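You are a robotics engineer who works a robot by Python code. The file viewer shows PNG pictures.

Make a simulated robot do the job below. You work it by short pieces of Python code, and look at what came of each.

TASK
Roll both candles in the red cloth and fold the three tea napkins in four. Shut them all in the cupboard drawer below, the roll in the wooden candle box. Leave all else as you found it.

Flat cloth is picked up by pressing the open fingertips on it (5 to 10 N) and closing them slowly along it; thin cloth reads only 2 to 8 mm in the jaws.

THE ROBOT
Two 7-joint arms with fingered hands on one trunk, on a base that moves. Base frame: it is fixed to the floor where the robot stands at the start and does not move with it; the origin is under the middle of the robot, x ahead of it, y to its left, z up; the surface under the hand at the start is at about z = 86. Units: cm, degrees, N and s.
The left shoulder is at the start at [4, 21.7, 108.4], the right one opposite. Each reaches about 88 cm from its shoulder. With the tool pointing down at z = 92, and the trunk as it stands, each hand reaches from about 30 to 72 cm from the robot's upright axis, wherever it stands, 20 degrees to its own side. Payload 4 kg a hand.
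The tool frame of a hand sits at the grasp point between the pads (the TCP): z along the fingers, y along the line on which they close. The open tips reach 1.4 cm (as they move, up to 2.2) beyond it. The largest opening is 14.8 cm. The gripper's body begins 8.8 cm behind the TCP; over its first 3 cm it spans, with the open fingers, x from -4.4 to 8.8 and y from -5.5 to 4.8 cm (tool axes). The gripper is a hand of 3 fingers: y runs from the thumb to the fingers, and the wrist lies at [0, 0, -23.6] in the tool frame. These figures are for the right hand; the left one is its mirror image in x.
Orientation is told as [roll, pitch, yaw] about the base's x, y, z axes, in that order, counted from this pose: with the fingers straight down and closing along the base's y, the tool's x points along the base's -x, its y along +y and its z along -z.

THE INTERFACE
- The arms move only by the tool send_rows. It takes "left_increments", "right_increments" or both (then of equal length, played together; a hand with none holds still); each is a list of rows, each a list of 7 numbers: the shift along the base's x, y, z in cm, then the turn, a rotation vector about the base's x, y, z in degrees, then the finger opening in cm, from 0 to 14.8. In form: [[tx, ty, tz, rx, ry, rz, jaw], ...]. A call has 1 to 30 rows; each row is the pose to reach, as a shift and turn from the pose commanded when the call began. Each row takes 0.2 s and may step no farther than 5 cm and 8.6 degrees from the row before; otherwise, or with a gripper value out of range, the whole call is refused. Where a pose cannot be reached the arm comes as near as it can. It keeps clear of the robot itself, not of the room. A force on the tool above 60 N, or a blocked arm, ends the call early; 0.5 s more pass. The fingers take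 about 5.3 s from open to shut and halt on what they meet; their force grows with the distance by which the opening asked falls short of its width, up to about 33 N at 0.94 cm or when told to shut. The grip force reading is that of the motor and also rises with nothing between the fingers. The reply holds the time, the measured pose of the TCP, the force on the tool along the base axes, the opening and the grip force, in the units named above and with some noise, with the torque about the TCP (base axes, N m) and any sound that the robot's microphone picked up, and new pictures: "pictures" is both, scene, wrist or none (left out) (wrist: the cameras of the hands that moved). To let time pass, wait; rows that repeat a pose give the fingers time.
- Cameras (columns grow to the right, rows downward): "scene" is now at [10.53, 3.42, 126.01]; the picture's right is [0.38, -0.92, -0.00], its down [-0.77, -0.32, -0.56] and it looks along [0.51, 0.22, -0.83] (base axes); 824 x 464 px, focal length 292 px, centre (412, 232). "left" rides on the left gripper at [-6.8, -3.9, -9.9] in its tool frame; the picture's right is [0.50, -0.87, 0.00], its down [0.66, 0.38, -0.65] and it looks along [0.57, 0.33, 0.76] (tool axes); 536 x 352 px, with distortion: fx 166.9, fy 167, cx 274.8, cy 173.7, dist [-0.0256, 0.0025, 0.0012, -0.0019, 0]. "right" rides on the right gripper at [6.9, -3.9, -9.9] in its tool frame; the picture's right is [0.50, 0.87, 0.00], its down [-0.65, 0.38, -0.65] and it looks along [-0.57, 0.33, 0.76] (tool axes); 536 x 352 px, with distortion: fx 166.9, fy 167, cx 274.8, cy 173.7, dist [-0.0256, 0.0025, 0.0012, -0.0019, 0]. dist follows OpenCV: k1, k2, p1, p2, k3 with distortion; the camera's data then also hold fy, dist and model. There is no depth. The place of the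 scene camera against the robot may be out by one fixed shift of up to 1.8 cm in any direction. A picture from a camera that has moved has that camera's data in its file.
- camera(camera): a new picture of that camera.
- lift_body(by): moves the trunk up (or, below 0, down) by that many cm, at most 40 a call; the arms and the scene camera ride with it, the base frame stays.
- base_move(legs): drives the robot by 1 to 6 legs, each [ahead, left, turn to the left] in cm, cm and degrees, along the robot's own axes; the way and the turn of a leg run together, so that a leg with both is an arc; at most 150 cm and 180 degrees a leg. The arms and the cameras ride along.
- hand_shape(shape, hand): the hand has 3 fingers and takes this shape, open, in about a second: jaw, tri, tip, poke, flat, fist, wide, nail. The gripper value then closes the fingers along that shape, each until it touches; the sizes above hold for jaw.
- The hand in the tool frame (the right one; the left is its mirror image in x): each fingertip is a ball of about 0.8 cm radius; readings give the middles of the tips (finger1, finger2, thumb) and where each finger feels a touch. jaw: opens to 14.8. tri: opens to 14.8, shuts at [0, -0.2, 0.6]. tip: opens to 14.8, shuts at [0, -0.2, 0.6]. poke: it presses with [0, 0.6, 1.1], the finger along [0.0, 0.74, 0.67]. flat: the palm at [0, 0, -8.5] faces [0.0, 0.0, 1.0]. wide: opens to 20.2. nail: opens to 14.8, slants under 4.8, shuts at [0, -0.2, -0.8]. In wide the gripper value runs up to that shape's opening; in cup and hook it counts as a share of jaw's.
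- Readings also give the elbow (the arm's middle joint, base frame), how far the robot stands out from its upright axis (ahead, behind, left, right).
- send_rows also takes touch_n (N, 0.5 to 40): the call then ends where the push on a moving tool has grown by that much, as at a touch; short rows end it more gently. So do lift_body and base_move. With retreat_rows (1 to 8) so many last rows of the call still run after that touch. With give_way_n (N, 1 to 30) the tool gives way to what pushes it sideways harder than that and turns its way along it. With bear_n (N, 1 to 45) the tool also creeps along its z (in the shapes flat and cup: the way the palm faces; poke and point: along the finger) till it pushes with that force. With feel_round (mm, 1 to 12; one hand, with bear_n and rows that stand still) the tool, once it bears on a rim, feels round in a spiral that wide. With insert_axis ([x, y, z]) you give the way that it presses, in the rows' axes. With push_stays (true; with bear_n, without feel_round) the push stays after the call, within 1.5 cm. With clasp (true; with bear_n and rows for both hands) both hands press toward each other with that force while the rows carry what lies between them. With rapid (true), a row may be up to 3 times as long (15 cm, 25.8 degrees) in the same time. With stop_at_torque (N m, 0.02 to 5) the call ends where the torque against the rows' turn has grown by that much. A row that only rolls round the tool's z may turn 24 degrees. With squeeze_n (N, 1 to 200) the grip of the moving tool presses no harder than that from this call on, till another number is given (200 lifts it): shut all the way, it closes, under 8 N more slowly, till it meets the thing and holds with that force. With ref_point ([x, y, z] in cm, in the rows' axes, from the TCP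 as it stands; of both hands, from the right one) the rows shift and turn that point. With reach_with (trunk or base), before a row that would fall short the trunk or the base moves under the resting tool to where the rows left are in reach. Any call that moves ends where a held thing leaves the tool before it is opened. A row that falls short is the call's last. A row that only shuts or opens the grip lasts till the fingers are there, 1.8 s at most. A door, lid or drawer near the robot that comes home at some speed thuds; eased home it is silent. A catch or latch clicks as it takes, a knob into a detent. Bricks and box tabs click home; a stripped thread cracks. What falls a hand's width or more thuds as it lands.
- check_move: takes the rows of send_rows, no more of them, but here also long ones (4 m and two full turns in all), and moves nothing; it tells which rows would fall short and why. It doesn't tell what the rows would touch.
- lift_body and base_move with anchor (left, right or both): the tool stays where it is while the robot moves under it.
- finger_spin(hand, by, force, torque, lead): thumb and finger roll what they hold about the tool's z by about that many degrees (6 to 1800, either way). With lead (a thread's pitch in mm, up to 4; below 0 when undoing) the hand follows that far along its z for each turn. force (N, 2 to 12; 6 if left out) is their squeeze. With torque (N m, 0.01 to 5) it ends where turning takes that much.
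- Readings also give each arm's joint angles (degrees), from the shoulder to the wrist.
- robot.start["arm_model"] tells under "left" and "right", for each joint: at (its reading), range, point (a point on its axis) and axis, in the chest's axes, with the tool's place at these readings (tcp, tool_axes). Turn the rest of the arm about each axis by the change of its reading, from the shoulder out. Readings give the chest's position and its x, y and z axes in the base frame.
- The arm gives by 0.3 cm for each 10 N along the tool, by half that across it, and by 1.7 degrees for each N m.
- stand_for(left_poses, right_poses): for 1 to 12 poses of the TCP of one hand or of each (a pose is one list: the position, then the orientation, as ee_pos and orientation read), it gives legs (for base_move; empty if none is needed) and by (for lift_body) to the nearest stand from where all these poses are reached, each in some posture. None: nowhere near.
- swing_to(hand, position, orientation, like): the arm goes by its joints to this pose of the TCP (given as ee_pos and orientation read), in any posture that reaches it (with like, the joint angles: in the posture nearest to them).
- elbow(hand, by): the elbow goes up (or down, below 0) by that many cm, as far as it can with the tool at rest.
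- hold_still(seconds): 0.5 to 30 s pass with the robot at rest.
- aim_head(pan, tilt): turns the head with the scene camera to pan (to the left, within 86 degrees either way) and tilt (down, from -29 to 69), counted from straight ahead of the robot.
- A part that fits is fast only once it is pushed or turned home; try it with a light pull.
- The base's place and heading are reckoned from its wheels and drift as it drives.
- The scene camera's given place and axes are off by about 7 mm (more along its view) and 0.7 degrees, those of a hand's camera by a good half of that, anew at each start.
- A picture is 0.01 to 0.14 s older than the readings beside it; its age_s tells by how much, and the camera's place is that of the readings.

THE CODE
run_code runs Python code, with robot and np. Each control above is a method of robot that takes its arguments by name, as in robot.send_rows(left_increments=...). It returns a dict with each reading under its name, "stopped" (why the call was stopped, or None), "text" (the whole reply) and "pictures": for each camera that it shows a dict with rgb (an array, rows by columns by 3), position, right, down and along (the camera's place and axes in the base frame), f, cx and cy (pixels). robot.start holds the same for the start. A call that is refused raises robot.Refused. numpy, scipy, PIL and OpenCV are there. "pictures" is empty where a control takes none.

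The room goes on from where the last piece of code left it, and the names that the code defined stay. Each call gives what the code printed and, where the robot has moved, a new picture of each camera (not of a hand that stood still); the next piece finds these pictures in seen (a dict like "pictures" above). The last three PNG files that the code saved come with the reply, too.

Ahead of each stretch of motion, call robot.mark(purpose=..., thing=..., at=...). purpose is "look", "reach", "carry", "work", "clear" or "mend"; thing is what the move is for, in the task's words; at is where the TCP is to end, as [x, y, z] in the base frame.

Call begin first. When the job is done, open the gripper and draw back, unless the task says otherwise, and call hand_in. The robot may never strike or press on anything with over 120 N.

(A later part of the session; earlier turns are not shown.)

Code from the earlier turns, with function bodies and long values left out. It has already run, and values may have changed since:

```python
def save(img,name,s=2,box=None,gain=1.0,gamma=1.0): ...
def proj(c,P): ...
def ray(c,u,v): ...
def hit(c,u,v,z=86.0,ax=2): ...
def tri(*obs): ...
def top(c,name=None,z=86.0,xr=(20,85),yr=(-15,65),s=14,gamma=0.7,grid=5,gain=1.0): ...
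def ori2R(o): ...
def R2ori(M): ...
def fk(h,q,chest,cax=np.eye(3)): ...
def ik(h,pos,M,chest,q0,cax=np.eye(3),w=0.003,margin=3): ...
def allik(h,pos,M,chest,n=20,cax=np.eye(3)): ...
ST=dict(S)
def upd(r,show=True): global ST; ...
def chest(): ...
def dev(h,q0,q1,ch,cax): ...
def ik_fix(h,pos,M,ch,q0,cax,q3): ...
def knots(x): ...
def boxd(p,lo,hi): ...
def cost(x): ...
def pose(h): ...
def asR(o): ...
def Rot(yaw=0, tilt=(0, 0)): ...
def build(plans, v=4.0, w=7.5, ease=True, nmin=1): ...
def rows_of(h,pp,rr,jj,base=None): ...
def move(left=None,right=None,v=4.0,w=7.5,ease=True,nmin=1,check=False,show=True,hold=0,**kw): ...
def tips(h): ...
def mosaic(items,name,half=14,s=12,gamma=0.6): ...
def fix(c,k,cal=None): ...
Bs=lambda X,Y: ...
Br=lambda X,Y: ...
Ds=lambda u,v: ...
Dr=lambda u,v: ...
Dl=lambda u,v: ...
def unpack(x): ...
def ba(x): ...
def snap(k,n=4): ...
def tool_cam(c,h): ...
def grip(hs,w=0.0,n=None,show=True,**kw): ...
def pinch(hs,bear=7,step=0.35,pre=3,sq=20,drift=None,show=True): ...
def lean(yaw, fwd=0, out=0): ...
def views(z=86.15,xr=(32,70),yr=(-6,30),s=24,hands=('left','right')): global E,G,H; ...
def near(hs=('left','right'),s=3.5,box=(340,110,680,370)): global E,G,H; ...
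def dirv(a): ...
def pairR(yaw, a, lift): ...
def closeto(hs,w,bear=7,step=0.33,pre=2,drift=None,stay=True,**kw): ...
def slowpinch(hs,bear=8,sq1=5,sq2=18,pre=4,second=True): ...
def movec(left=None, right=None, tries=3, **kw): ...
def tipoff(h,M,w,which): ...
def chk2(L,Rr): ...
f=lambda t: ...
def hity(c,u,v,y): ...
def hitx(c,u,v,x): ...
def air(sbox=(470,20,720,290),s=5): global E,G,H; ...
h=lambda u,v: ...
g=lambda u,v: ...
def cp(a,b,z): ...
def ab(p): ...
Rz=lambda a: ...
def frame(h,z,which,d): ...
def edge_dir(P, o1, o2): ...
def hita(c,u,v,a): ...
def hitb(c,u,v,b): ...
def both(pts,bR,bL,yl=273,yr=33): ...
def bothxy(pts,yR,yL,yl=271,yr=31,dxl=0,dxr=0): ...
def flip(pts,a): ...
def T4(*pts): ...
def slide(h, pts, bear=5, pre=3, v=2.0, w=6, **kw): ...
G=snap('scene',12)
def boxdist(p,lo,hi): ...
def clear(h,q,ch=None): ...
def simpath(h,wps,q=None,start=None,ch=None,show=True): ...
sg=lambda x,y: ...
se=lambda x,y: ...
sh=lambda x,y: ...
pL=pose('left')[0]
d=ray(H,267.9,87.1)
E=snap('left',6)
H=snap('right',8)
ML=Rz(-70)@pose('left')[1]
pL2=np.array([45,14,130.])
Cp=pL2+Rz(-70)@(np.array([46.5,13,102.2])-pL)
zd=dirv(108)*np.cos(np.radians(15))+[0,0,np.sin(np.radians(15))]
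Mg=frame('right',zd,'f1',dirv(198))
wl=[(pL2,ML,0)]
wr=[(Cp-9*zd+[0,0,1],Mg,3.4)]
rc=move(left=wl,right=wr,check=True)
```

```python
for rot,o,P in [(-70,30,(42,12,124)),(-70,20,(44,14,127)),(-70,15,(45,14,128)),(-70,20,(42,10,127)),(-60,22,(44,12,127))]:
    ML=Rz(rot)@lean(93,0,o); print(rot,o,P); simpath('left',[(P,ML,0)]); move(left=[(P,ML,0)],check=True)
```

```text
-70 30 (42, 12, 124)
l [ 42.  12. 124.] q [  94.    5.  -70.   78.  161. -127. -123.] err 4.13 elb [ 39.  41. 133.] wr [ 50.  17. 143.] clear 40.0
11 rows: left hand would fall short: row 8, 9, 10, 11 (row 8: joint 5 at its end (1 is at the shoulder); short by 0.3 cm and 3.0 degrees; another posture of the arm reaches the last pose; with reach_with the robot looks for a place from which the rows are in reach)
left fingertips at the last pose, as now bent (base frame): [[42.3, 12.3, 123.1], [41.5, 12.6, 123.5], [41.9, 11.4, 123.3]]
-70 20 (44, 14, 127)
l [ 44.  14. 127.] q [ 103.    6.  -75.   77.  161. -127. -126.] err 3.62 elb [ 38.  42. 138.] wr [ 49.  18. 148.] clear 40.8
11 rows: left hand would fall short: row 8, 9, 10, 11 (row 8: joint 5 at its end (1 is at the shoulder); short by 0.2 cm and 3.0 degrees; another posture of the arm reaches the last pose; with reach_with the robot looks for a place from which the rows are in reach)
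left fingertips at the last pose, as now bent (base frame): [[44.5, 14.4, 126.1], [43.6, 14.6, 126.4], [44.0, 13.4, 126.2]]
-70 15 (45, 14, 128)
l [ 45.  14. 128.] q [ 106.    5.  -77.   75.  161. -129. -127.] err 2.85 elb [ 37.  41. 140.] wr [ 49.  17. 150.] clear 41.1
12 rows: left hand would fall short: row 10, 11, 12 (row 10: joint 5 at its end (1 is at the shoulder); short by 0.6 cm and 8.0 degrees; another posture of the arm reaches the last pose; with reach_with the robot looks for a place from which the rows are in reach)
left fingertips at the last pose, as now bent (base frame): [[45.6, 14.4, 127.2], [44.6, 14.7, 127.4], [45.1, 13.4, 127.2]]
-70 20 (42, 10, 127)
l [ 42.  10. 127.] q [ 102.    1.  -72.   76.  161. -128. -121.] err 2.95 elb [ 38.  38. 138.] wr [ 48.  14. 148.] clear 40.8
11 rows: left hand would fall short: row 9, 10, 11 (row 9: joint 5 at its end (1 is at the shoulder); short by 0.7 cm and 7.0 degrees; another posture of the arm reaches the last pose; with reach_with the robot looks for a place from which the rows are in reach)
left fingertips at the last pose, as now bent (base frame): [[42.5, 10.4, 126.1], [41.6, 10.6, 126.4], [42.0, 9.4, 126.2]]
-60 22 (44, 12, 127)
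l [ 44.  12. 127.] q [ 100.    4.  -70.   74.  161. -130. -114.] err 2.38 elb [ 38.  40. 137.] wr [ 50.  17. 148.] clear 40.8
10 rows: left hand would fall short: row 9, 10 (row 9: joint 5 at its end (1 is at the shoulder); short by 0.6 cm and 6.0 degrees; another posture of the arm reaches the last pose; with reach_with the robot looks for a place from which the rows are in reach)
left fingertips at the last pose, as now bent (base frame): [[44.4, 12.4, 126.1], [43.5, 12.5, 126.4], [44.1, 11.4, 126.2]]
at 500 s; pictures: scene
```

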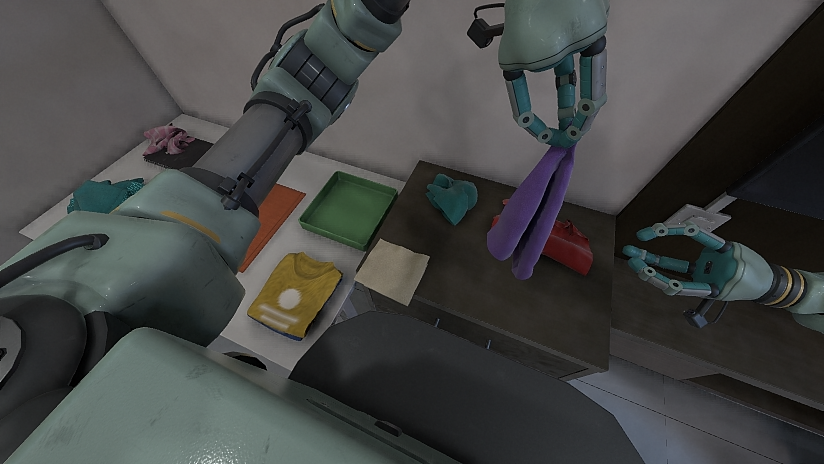

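```python
for yaw,f_,o,P in [(23,0,20,(44,14,127)),(23,-5,20,(43,12,125)),(23,0,10,(43,12,126)),(23,-10,25,(42,12,124)),(23,0,25,(45,14,128))]:
    ML=lean(yaw,f_,o); print(yaw,f_,o,P); simpath('left',[(P,ML,0)]); r_=robot.check_move(left_increments=rows_of('left',*build({'left':[(P,ML,0)]})[0]['left'])); print(r_['text'].split('\n')[0][:150])
```

```text
23 0 20 (44, 14, 127)
l [ 44.  14. 127.] q [  85.    3.  -42.   94.  160. -161.  -91.] err 0.00 elb [ 39.  41. 129.] wr [ 44.  22. 149.] clear 40.6
every row is in reach
23 -5 20 (43, 12, 125)
l [ 43.  12. 125.] q [  82.    0.  -43.   92.  160. -161.  -89.] err 0.00 elb [ 39.  39. 127.] wr [ 44.  20. 147.] clear 40.1
every row is in reach
23 0 10 (43, 12, 126)
l [ 43.  12. 126.] q [  92.   -0.  -53.   90.  161. -159.  -91.] err 0.00 elb [ 39.  38. 133.] wr [ 43.  16. 149.] clear 40.9
every row is in reach
23 -10 25 (42, 12, 124)
l [ 42.  12. 124.] q [  77.    1.  -39.   95.  159. -158.  -90.] err 0.00 elb [ 38.  39. 124.] wr [ 45.  22. 145.] clear 37.9
every row is in reach
23 0 25 (45, 14, 128)
l [ 45.  14. 128.] q [  83.    3.  -37.   94.  158. -161.  -93.] err 0.00 elb [ 39.  41. 128.] wr [ 44.  24. 149.] clear 40.4
every row is in reach
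at 500 s; pictures: scene
```

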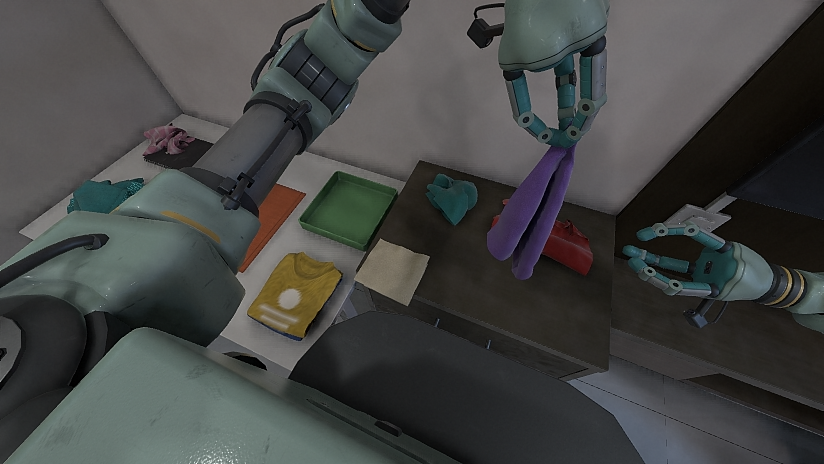

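```python
ML=lean(23,-8,21); pL2=np.array([43.5,13,125.]); Cp=np.array([40.5,8,101.3])
zd=dirv(106)*np.cos(np.radians(10))+[0,0,np.sin(np.radians(10))]; Mg=frame('right',zd,'f1',dirv(196))
wl=[(pL2,ML,0)]; wr=[(Cp-10*zd+[0,0,1],Mg,3.4)]
simpath('right',wr+[(Cp+2*zd,Mg)])
rc=move(left=wl,right=wr,check=True)
if 'every row' in rc['text']:
    robot.mark(purpose='reach',thing='second corner of the purple tea napkin',at=list(map(float,wr[0][0])))
    movec(left=wl,right=wr,v=2,w=6,hold=4); print(clear('right',ST['right_joint angles']))
air((470,130,730,350),4); save(H,'r.png',5,box=(170,20,380,220),gamma=0.5)
```

```text
r [ 43.2  -1.5 100.6] q [ 44.  47. -71.  61. -49. 115.  -6.] err 0.00 elb [ 26. -28. 111.] wr [ 50. -24.  96.] clear 16.0
r [ 40.    9.9 101.6] q [ 40.  44. -69.  82. -39.  84.  10.] err 0.00 elb [ 25. -27. 109.] wr [ 46. -12.  98.] clear 12.2
11 rows: every row is in reach
left fingertips at the last pose, as now bent (base frame): [[44.1, 13.2, 124.2], [43.2, 13.5, 124.2], [43.7, 12.3, 124.4]]
right fingertips at the last pose, as now bent (base frame): [[40.6, -1.6, 100.6], [44.4, -0.9, 102.7], [44.1, -0.2, 98.5]]
t=503.3 stop=None
  l p=[43.49, 13.1, 125.0] o=[-17.1, 14.6, 22.2] F=[0.8, 0.0, 1.3] w=0.0 g=16.4 q=[88, 7, -52, 91, 150, -135, -110]
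  r p=[43.2, -1.51, 100.52] o=[101.7, -29.5, 10.2] F=[-3.0, 1.5, -0.7] w=3.46 g=0.0 q=[43, 47, -70, 62, -48, 113, -5]
   ["left joints allow a turn about the tool's z of: [80.0, -330.0]", "right joints allow a turn about the tool's z of: [210.0, -170.0]", 'stops so far: 1']
16.2
at 506 s; pictures: scene, right, left, s.png, e.png, r.png
```

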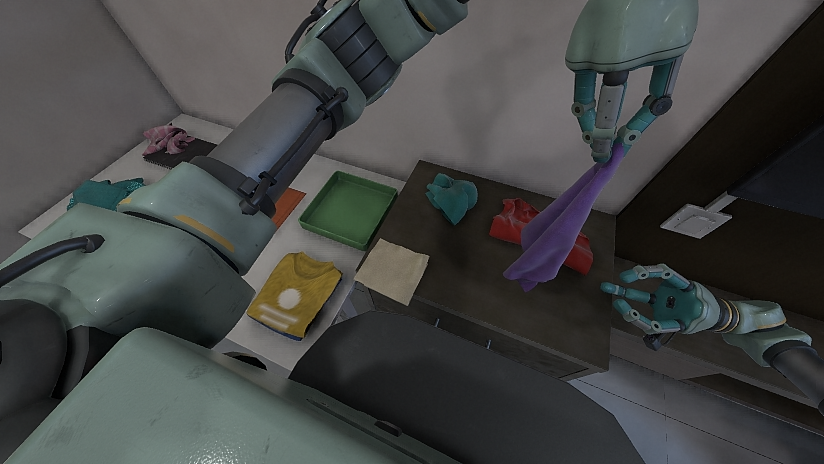

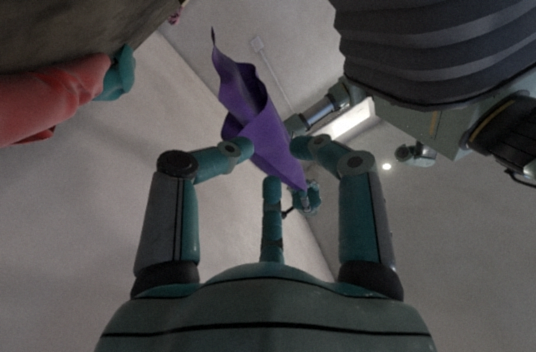

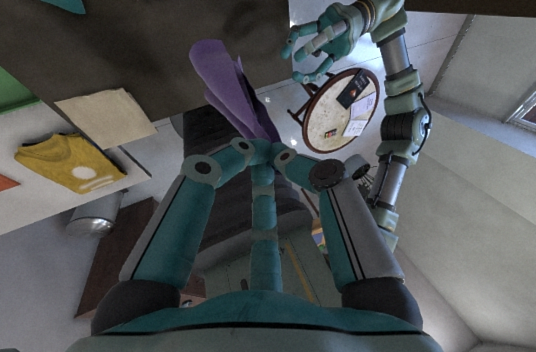

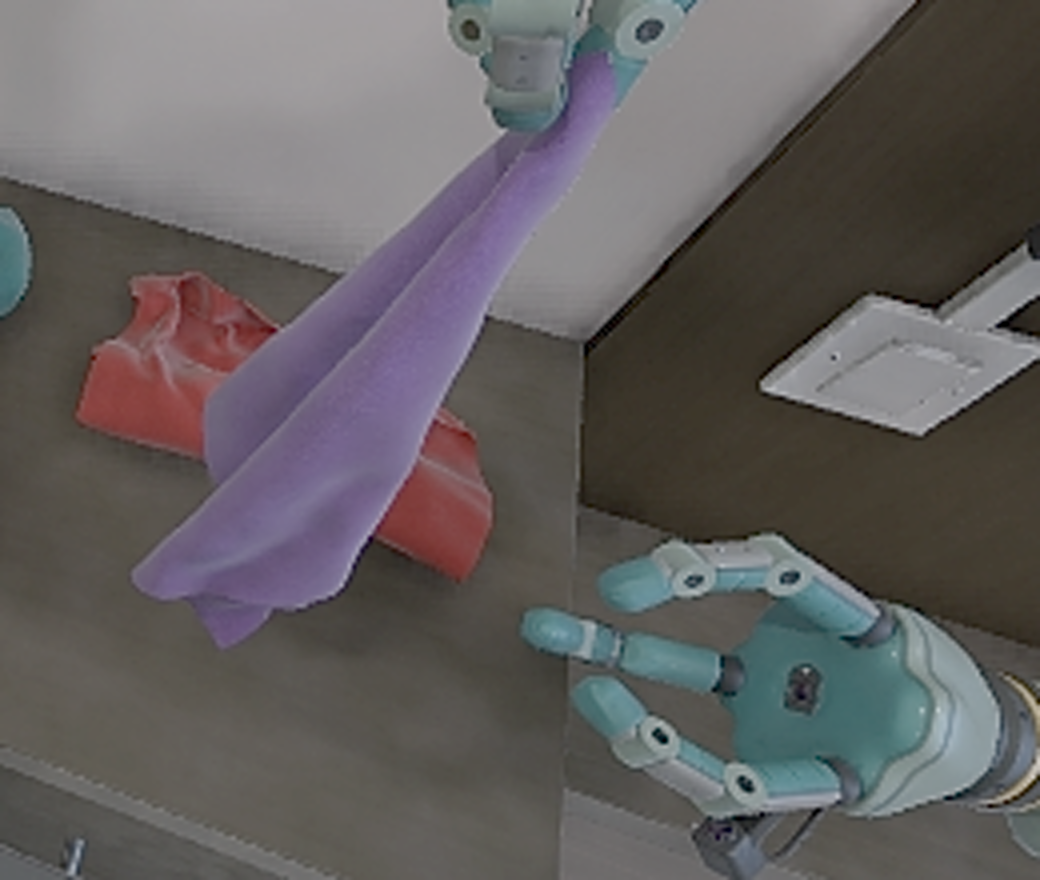

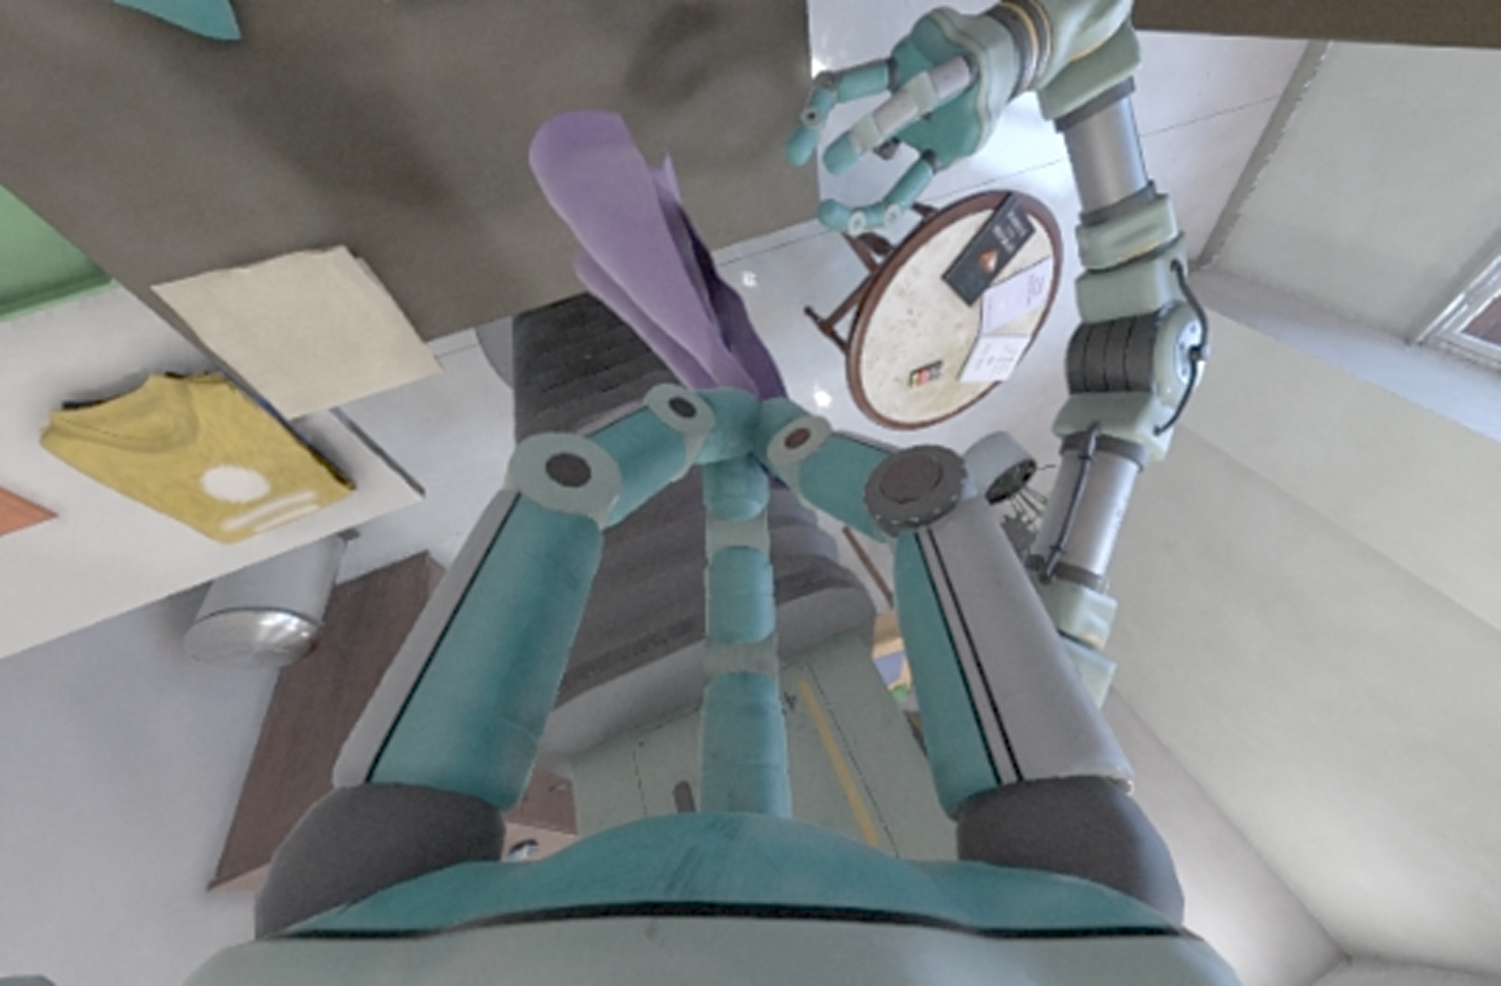

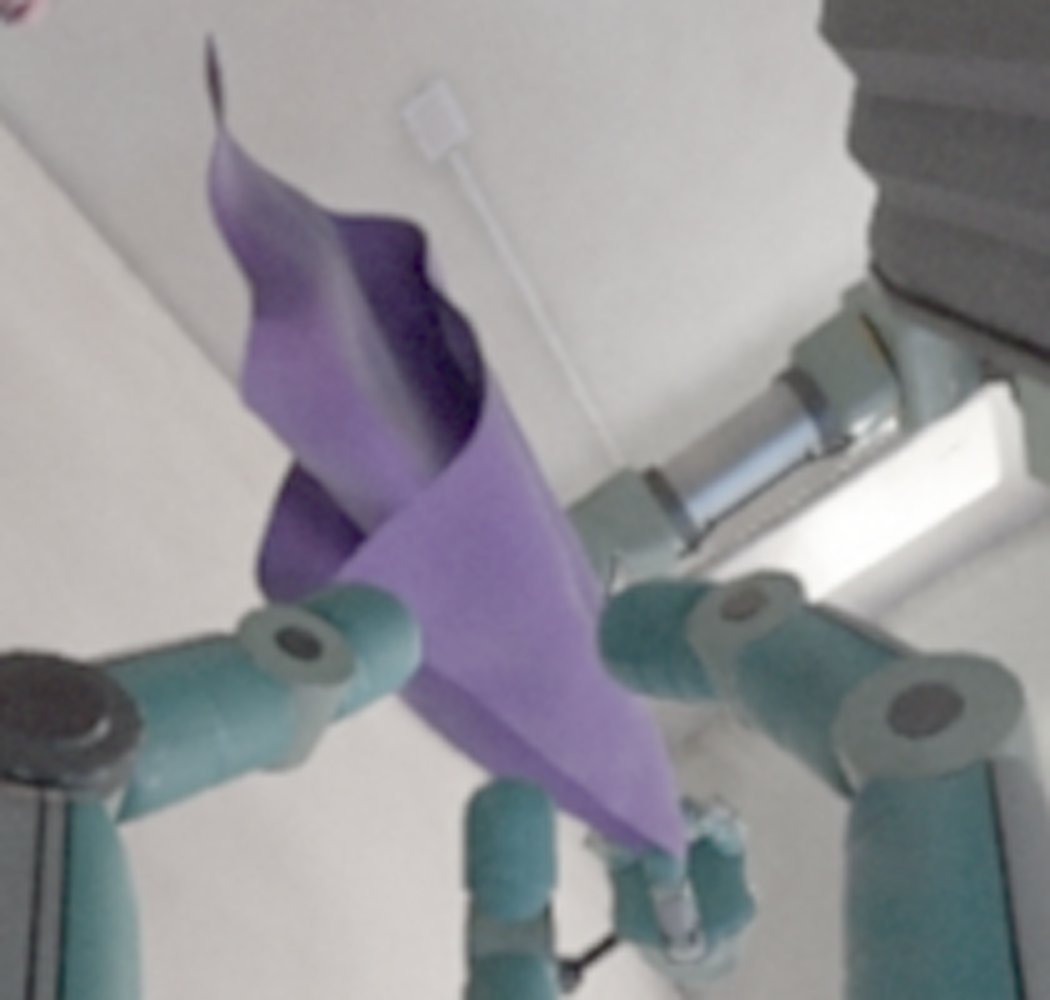

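```python
E=snap('left',6); save(E,'e.png',10,box=(185,30,290,145),gamma=0.5)
pL=pose('left')[0]
for uv in ((236,137),(233,140),(230,143)):
    p,res=tri((E,238,54.5),(H,*uv)); print(uv,p,res,np.linalg.norm(p-pL).round(1),proj(G,p).round(0))
for uv in ((261,113),(266,102),(267,95),(250,122)):
    best=min((tri((G,*g_),(H,*uv)) for g_ in [(556,277.5),(560,270),(564,263),(548,281),(540,282),(553,279)]),key=lambda r:r[1].max()); print(uv,best)
print('bottom',tri((G,525.5,292),(H,212,26.5)))
```

```text
(236, 137) [ 46.23   9.66 101.98] [0.34 0.34] 23.4 [561. 246.]
(233, 140) [ 46.54   9.65 102.08] [0.06 0.06] 23.4 [562. 245.]
(230, 143) [ 46.84   9.63 102.16] [0.23 0.23] 23.3 [562. 243.]
(261, 113) (array([ 41.49,   8.81, 101.33]), array([0.31, 0.31]))
(266, 102) (array([ 40.01,   9.23, 100.61]), array([0.06, 0.06]))
(267, 95) (array([ 39.42,   9.84, 100.27]), array([0.1, 0.1]))
(250, 122) (array([ 43.25,   8.46, 101.23]), array([0.31, 0.31]))
bottom (array([40.24, 11.28, 91.95]), array([0.04, 0.04]))
at 506 s; pictures: e.png
```

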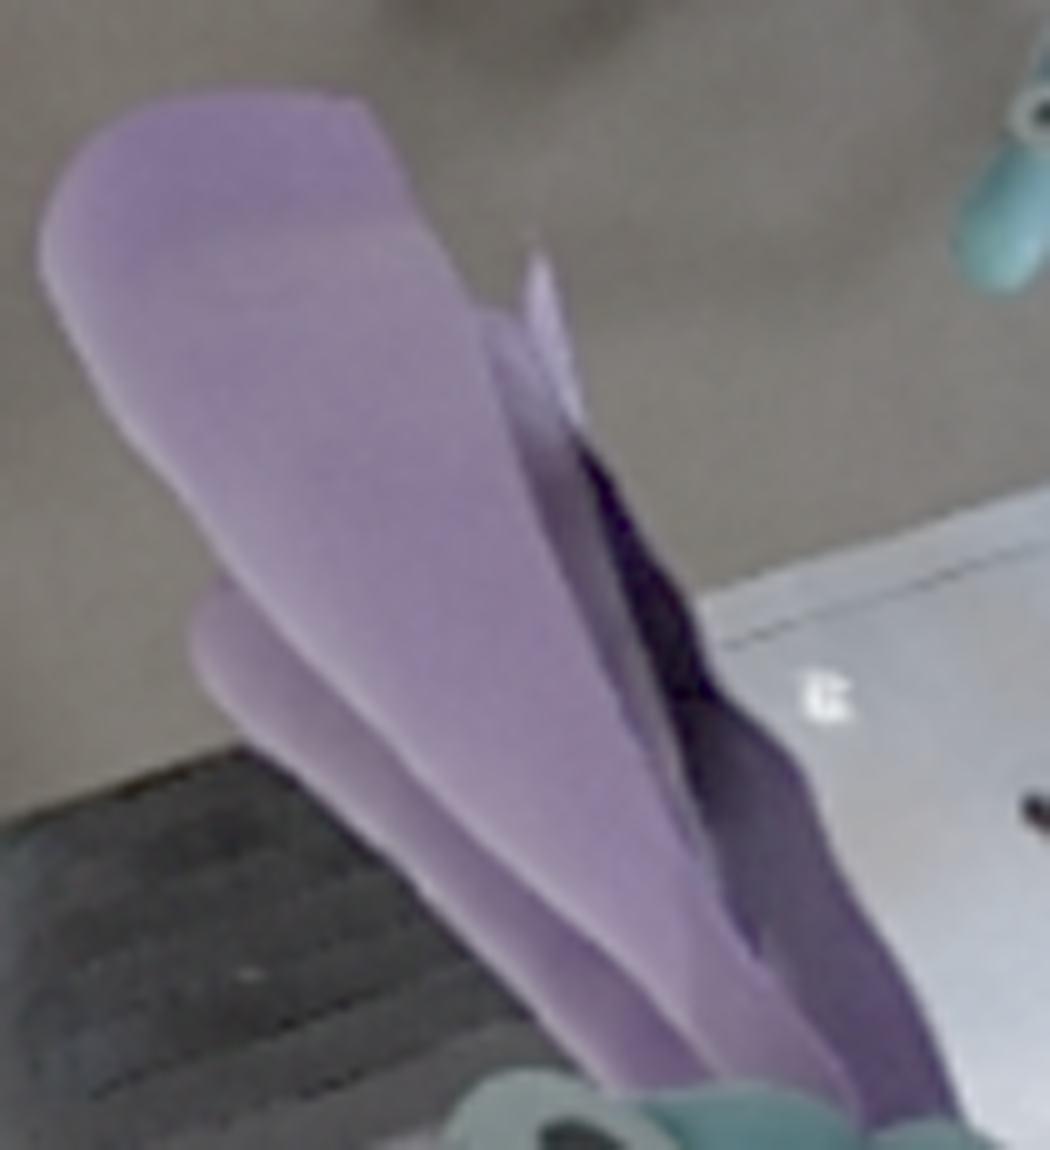

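```python
pL,ML0=pose('left'); A0=np.array([46.5,9.65,102.1])
for rot,P,az,el in [(0,(36,8,127),148,18),(-15,(36,8,127),135,18),(-25,(35,8,126),128,18),(-15,(37,10,127),135,15)]:
    ML=Rz(rot)@ML0; Cp=np.array(P)+Rz(rot)@(A0-pL)
    zd=dirv(az)*np.cos(np.radians(el))+[0,0,np.sin(np.radians(el))]; Mg=frame('right',zd,'f1',dirv(az+90))
    print(rot,P,az,Cp.round(1)); simpath('left',[(P,ML)]); simpath('right',[(Cp-7*zd,Mg),(Cp+2*zd,Mg)])
    out,N=build({'left':[(P,ML,0)],'right':[(Cp-7*zd,Mg,3.4)]}); r_=robot.check_move(**{h+'_increments':rows_of(h,*out[h]) for h in out}); print(r_['text'].split('\n')[0][:170])
```

```text
0 (36, 8, 127) 148 [ 39.    4.6 104.1]
l [ 36.   8. 127.] q [  92.    2.  -54.  100.  149. -129. -100.] err 0.00 elb [ 39.  39. 133.] wr [ 39.  17. 149.] clear 44.2
r [ 44.7   1.  101.9] q [  66.   30. -109.   49.  -71.  161.  -44.] err 7.48 elb [ 36. -19. 115.] wr [ 57. -12.  99.] clear 13.4
r [ 37.4   5.6 104.7] q [  65.   27. -109.   55.  -71.  161.  -44.] err 5.19 elb [ 36. -17. 115.] wr [56. -6. 98.] clear 11.7
right hand would fall short: row 4, 5, 6, 7, 8 (row 4: joint 6 at its end (1 is at the shoulder); short by 0.3 cm and 3.0 degrees; the last pose is in reach with the trun
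-15 (36, 8, 127) 135 [ 38.    3.9 104.1]
l [ 36.   8. 127.] q [  91.   -0.  -53.   94.  156. -135. -113.] err 0.00 elb [ 39.  38. 132.] wr [ 41.  16. 149.] clear 44.2
r [ 42.7  -0.8 101.9] q [  61.   34. -101.   47.  -71.  161.  -44.] err 3.37 elb [ 34. -21. 113.] wr [ 56. -17.  97.] clear 13.3
r [ 36.7   5.2 104.7] q [  61.   36. -100.   65.  -50.  133.  -21.] err 1.71 elb [ 33. -22. 114.] wr [ 53. -11.  97.] clear 11.8
right hand would fall short: row 4, 5, 6 (row 4: joint 6 at its end (1 is at the shoulder); short by 0.1 cm and 3.0 degrees; the last pose is in reach with the trunk move
-25 (35, 8, 126) 128 [ 36.3   3.6 103.1]
l [ 35.   8. 126.] q [  90.   -2.  -54.   93.  160. -138. -119.] err 0.00 elb [ 39.  37. 131.] wr [ 41.  15. 148.] clear 44.0
r [ 40.4  -1.6 100.9] q [ 56.  36. -98.  46. -72. 161. -47.] err 0.80 elb [ 32. -22. 112.] wr [ 53. -19.  94.] clear 12.6
r [ 35.1   5.1 103.7] q [ 56.  42. -97.  73. -42. 119. -15.] err 0.00 elb [ 30. -25. 113.] wr [ 49. -13.  96.] clear 11.6
every row is in reach
-15 (37, 10, 127) 135 [ 39.    5.9 104.1]
l [ 37.  10. 127.] q [  91.    2.  -53.   94.  158. -136. -114.] err 0.00 elb [ 39.  40. 132.] wr [ 42.  18. 149.] clear 44.3
r [ 43.8   1.1 102.3] q [  63.   31. -103.   43.  -71.  161.  -44.] err 2.76 elb [ 35. -19. 114.] wr [ 57. -15.  98.] clear 13.5
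r [ 37.6   7.3 104.6] q [  63.   34. -101.   64.  -48.  129.  -18.] err 1.14 elb [ 34. -21. 114.] wr [54. -9. 98.] clear 12.3
right hand would fall short: row 5, 6 (row 5: joint 6 at its end (1 is at the shoulder); short by 0.6 cm and 7.0 degrees; the last pose is in reach with the trunk moved b
at 506 s; pictures: scene
```

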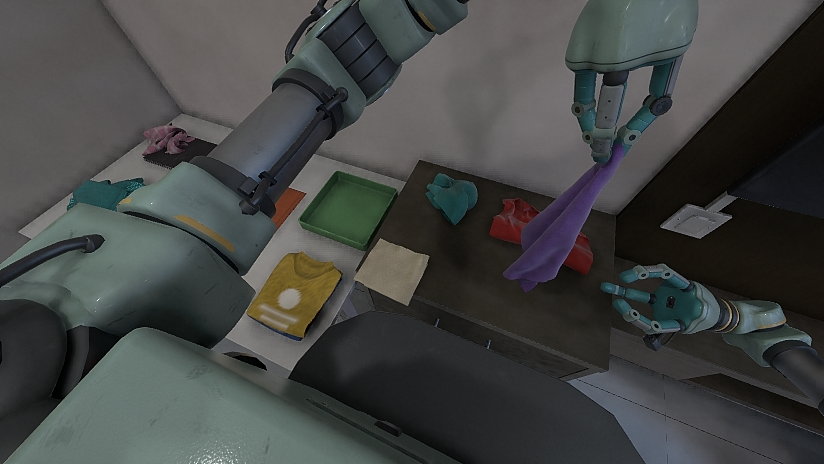

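```python
rot,P,az,el=-25,np.array([35,9,128.]),130,14
ML=Rz(rot)@ML0; Cp=P+Rz(rot)@(A0-pL)
zd=dirv(az)*np.cos(np.radians(el))+[0,0,np.sin(np.radians(el))]; Mg=frame('right',zd,'f1',dirv(az+90))
wl=[(P,ML,0)]; wr=[(Cp-6.5*zd+[0.5,0,1],Mg,3.6)]
rc=move(left=wl,right=wr,check=True); print(Cp)
if 'every row' in rc['text']:
    robot.mark(purpose='reach',thing='second corner of the purple tea napkin',at=list(map(float,wr[0][0])))
    movec(left=wl,right=wr,v=1.6,w=5,hold=4); print(clear('right',ST['right_joint angles']))
air((500,200,720,390),5); save(H,'r.png',6,box=(180,40,350,210),gamma=0.5); save(E,'e.png',8,box=(185,30,320,150),gamma=0.5)
```

```text
5 rows: every row is in reach
left fingertips at the last pose, as now bent (base frame): [[35.7, 8.9, 127.2], [34.9, 9.5, 127.2], [34.8, 8.2, 127.4]]
right fingertips at the last pose, as now bent (base frame): [[38.5, -1.3, 104.6], [41.7, 0.7, 106.8], [41.0, 1.5, 102.6]]
[ 36.26995344   4.60115717 105.1       ]
t=509.6 stop=None
  l p=[35.05, 8.99, 127.98] o=[-17.1, 15.0, -2.8] F=[0.8, -1.0, 0.3] w=0.0 g=16.3 q=[95, 1, -57, 92, 161, -131, -124]
  r p=[40.81, -0.18, 104.56] o=[106.0, -29.2, 31.9] F=[-2.4, 0.3, 0.8] w=3.62 g=0.1 q=[54, 39, -80, 55, -71, 148, -23]
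   ["left joints allow a turn about the tool's z of: [50.0, -330.0]", "right joints allow a turn about the tool's z of: [240.0, -150.0]", 'stops so far: 1']
15.9
at 512 s; pictures: scene, right, left, s.png, r.png, e.png
```

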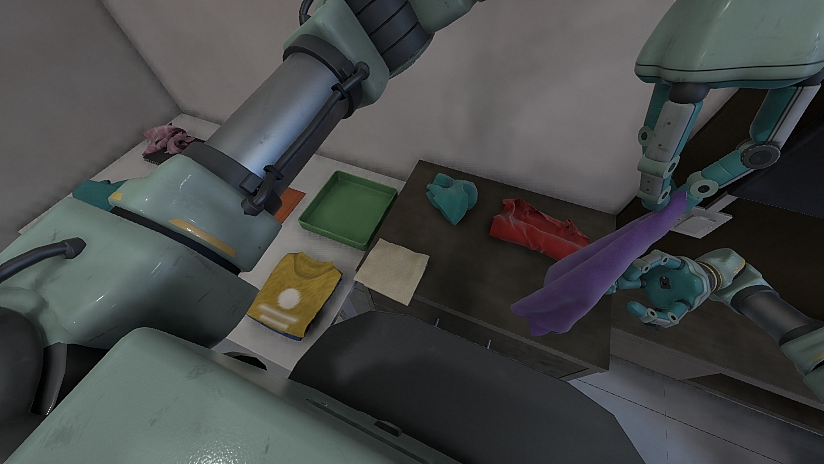

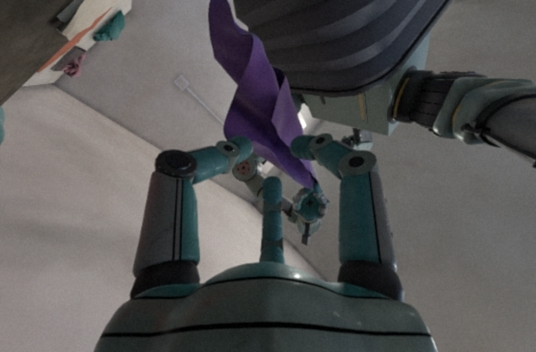

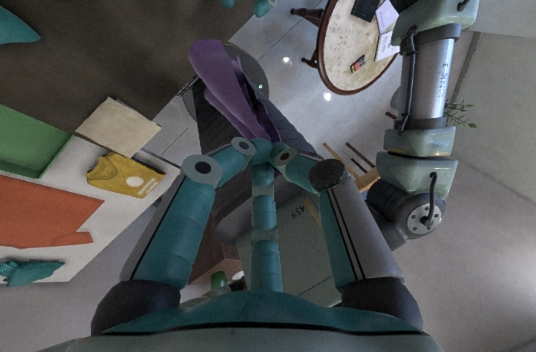

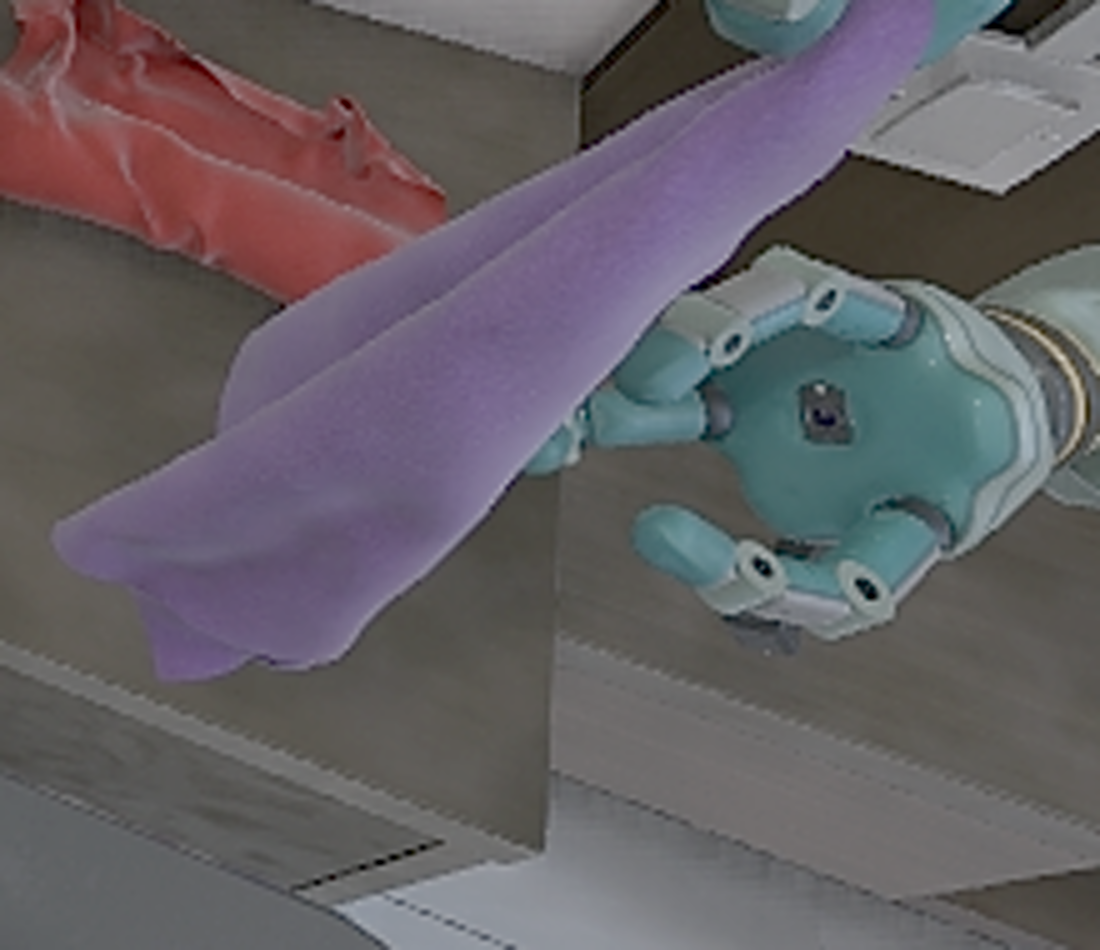

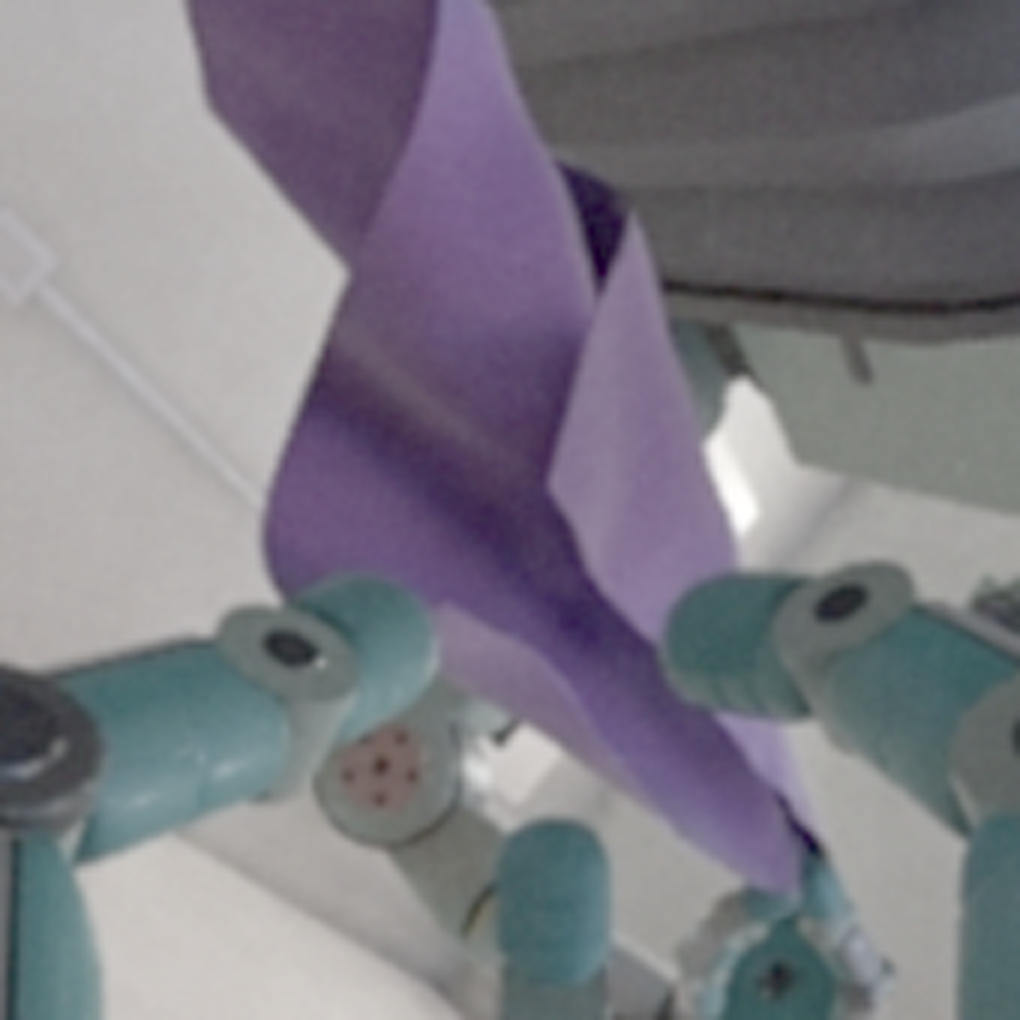

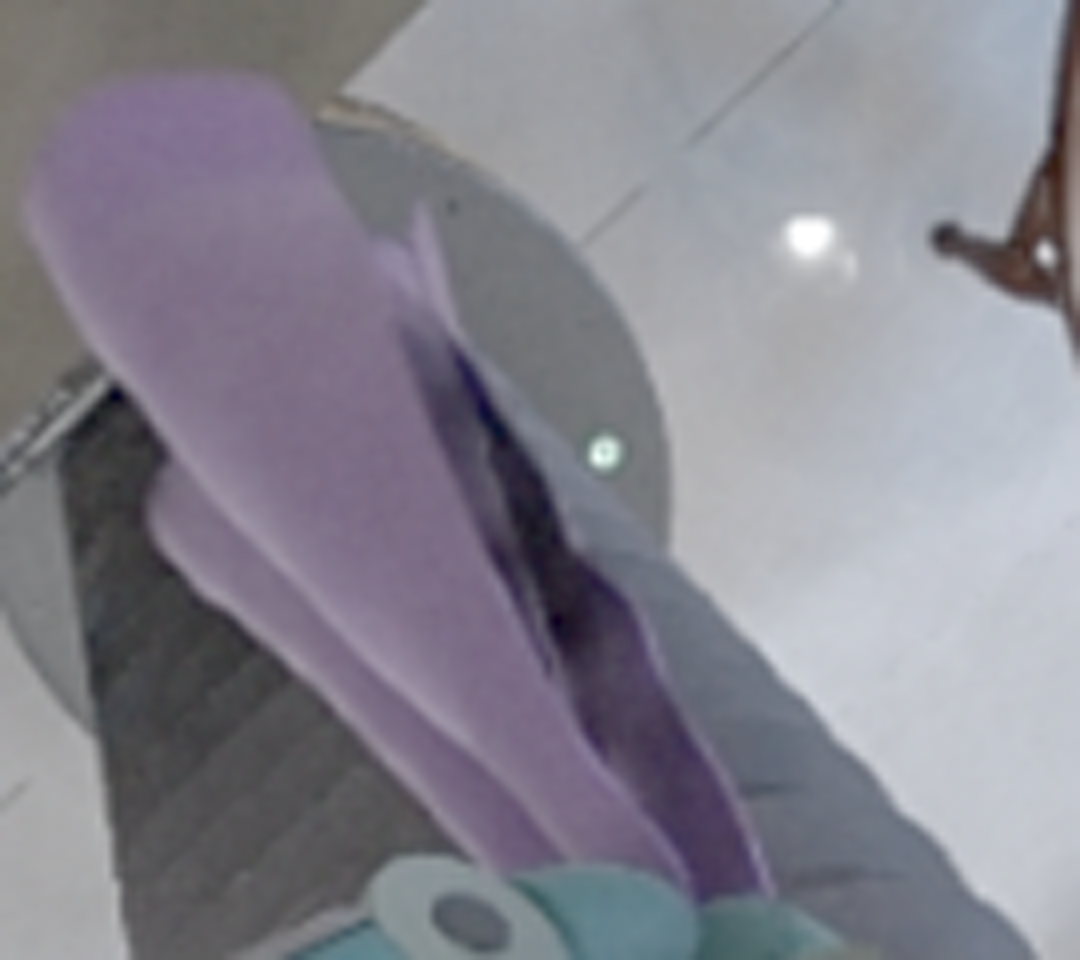

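```python
sh=lambda x,y:(H,180+x/6-0.4,40+y/6-0.4); se=lambda x,y:(E,185+x/8-0.45,30+y/8-0.45); sg=lambda x,y:(G,500+x/5-0.4,200+y/5-0.4)
pL=pose('left')[0]
A,res=tri(sh(548,487),se(420,192)); print(A,res,np.linalg.norm(A-pL))
B,res=tri(sh(440,605),se(282,82)); print(B,res,np.linalg.norm(B-pL))
print('low edge',tri(sh(632,212),sg(335,660)))
e2_=edge_dir(A,sh(590,575),se(450,320)); print(e2_)
print(tri(sh(660,660),se(545,490)),tri(sh(590,575),se(470,360)))
print(tips('right'))
```

```text
[ 36.28   4.61 104.95] [0.1 0.1] 23.475054845516336
[ 39.01   5.66 105.4 ] [0.2 0.2] 23.16520882703197
low edge (array([ 30.46,   6.6 , 104.03]), array([0.03, 0.03]))
[-4.63823695e-04  2.03729884e-01  9.79027027e-01]
(array([ 34.5 ,   6.88, 113.22]), array([0.81, 0.81])) (array([ 35.2 ,   6.25, 108.85]), array([0.56, 0.56]))
[[ 38.47  -1.33 104.69]
 [ 41.79   0.66 106.9 ]
 [ 41.07   1.5  102.52]]
at 512 s; pictures: none, as the robot has not moved
```

```python
d=np.array([-0.75,0.22,0.62]); d/=np.linalg.norm(d); gp=A+2.3*d-0.6*zd
wr=[(gp+[4.0,-2.6,-0.7],Mg,3.2),(gp+[2.3,-0.4,-0.3],Mg,3.0),(gp+[0.3,0.1,0],Mg,3.0)]
robot.mark(purpose='reach',thing='second corner of the purple tea napkin',at=list(map(float,gp)))
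move(right=wr,v=1.2,w=5,hold=1)
air((500,200,720,390),5); save(H,'r.png',6,box=(180,40,350,210),gamma=0.5); save(E,'e.png',8,box=(185,10,320,130),gamma=0.5)
```

```text
t=514.9 stop=None
  l p=[35.05, 8.98, 127.98] o=[-17.1, 15.0, -2.8] F=[0.9, -1.1, 0.4] w=0.0 g=16.3 q=[95, 1, -57, 92, 161, -131, -124]
  r p=[35.18, 4.79, 106.24] o=[106.0, -29.2, 32.4] F=[-2.9, -0.2, 1.2] w=2.88 g=0.1 q=[48, 44, -73, 79, -53, 117, 1]
   ["right joints allow a turn about the tool's z of: [210.0, -180.0]", 'stops so far: 1']
at 515 s; pictures: scene, right, s.png, r.png, e.png
```

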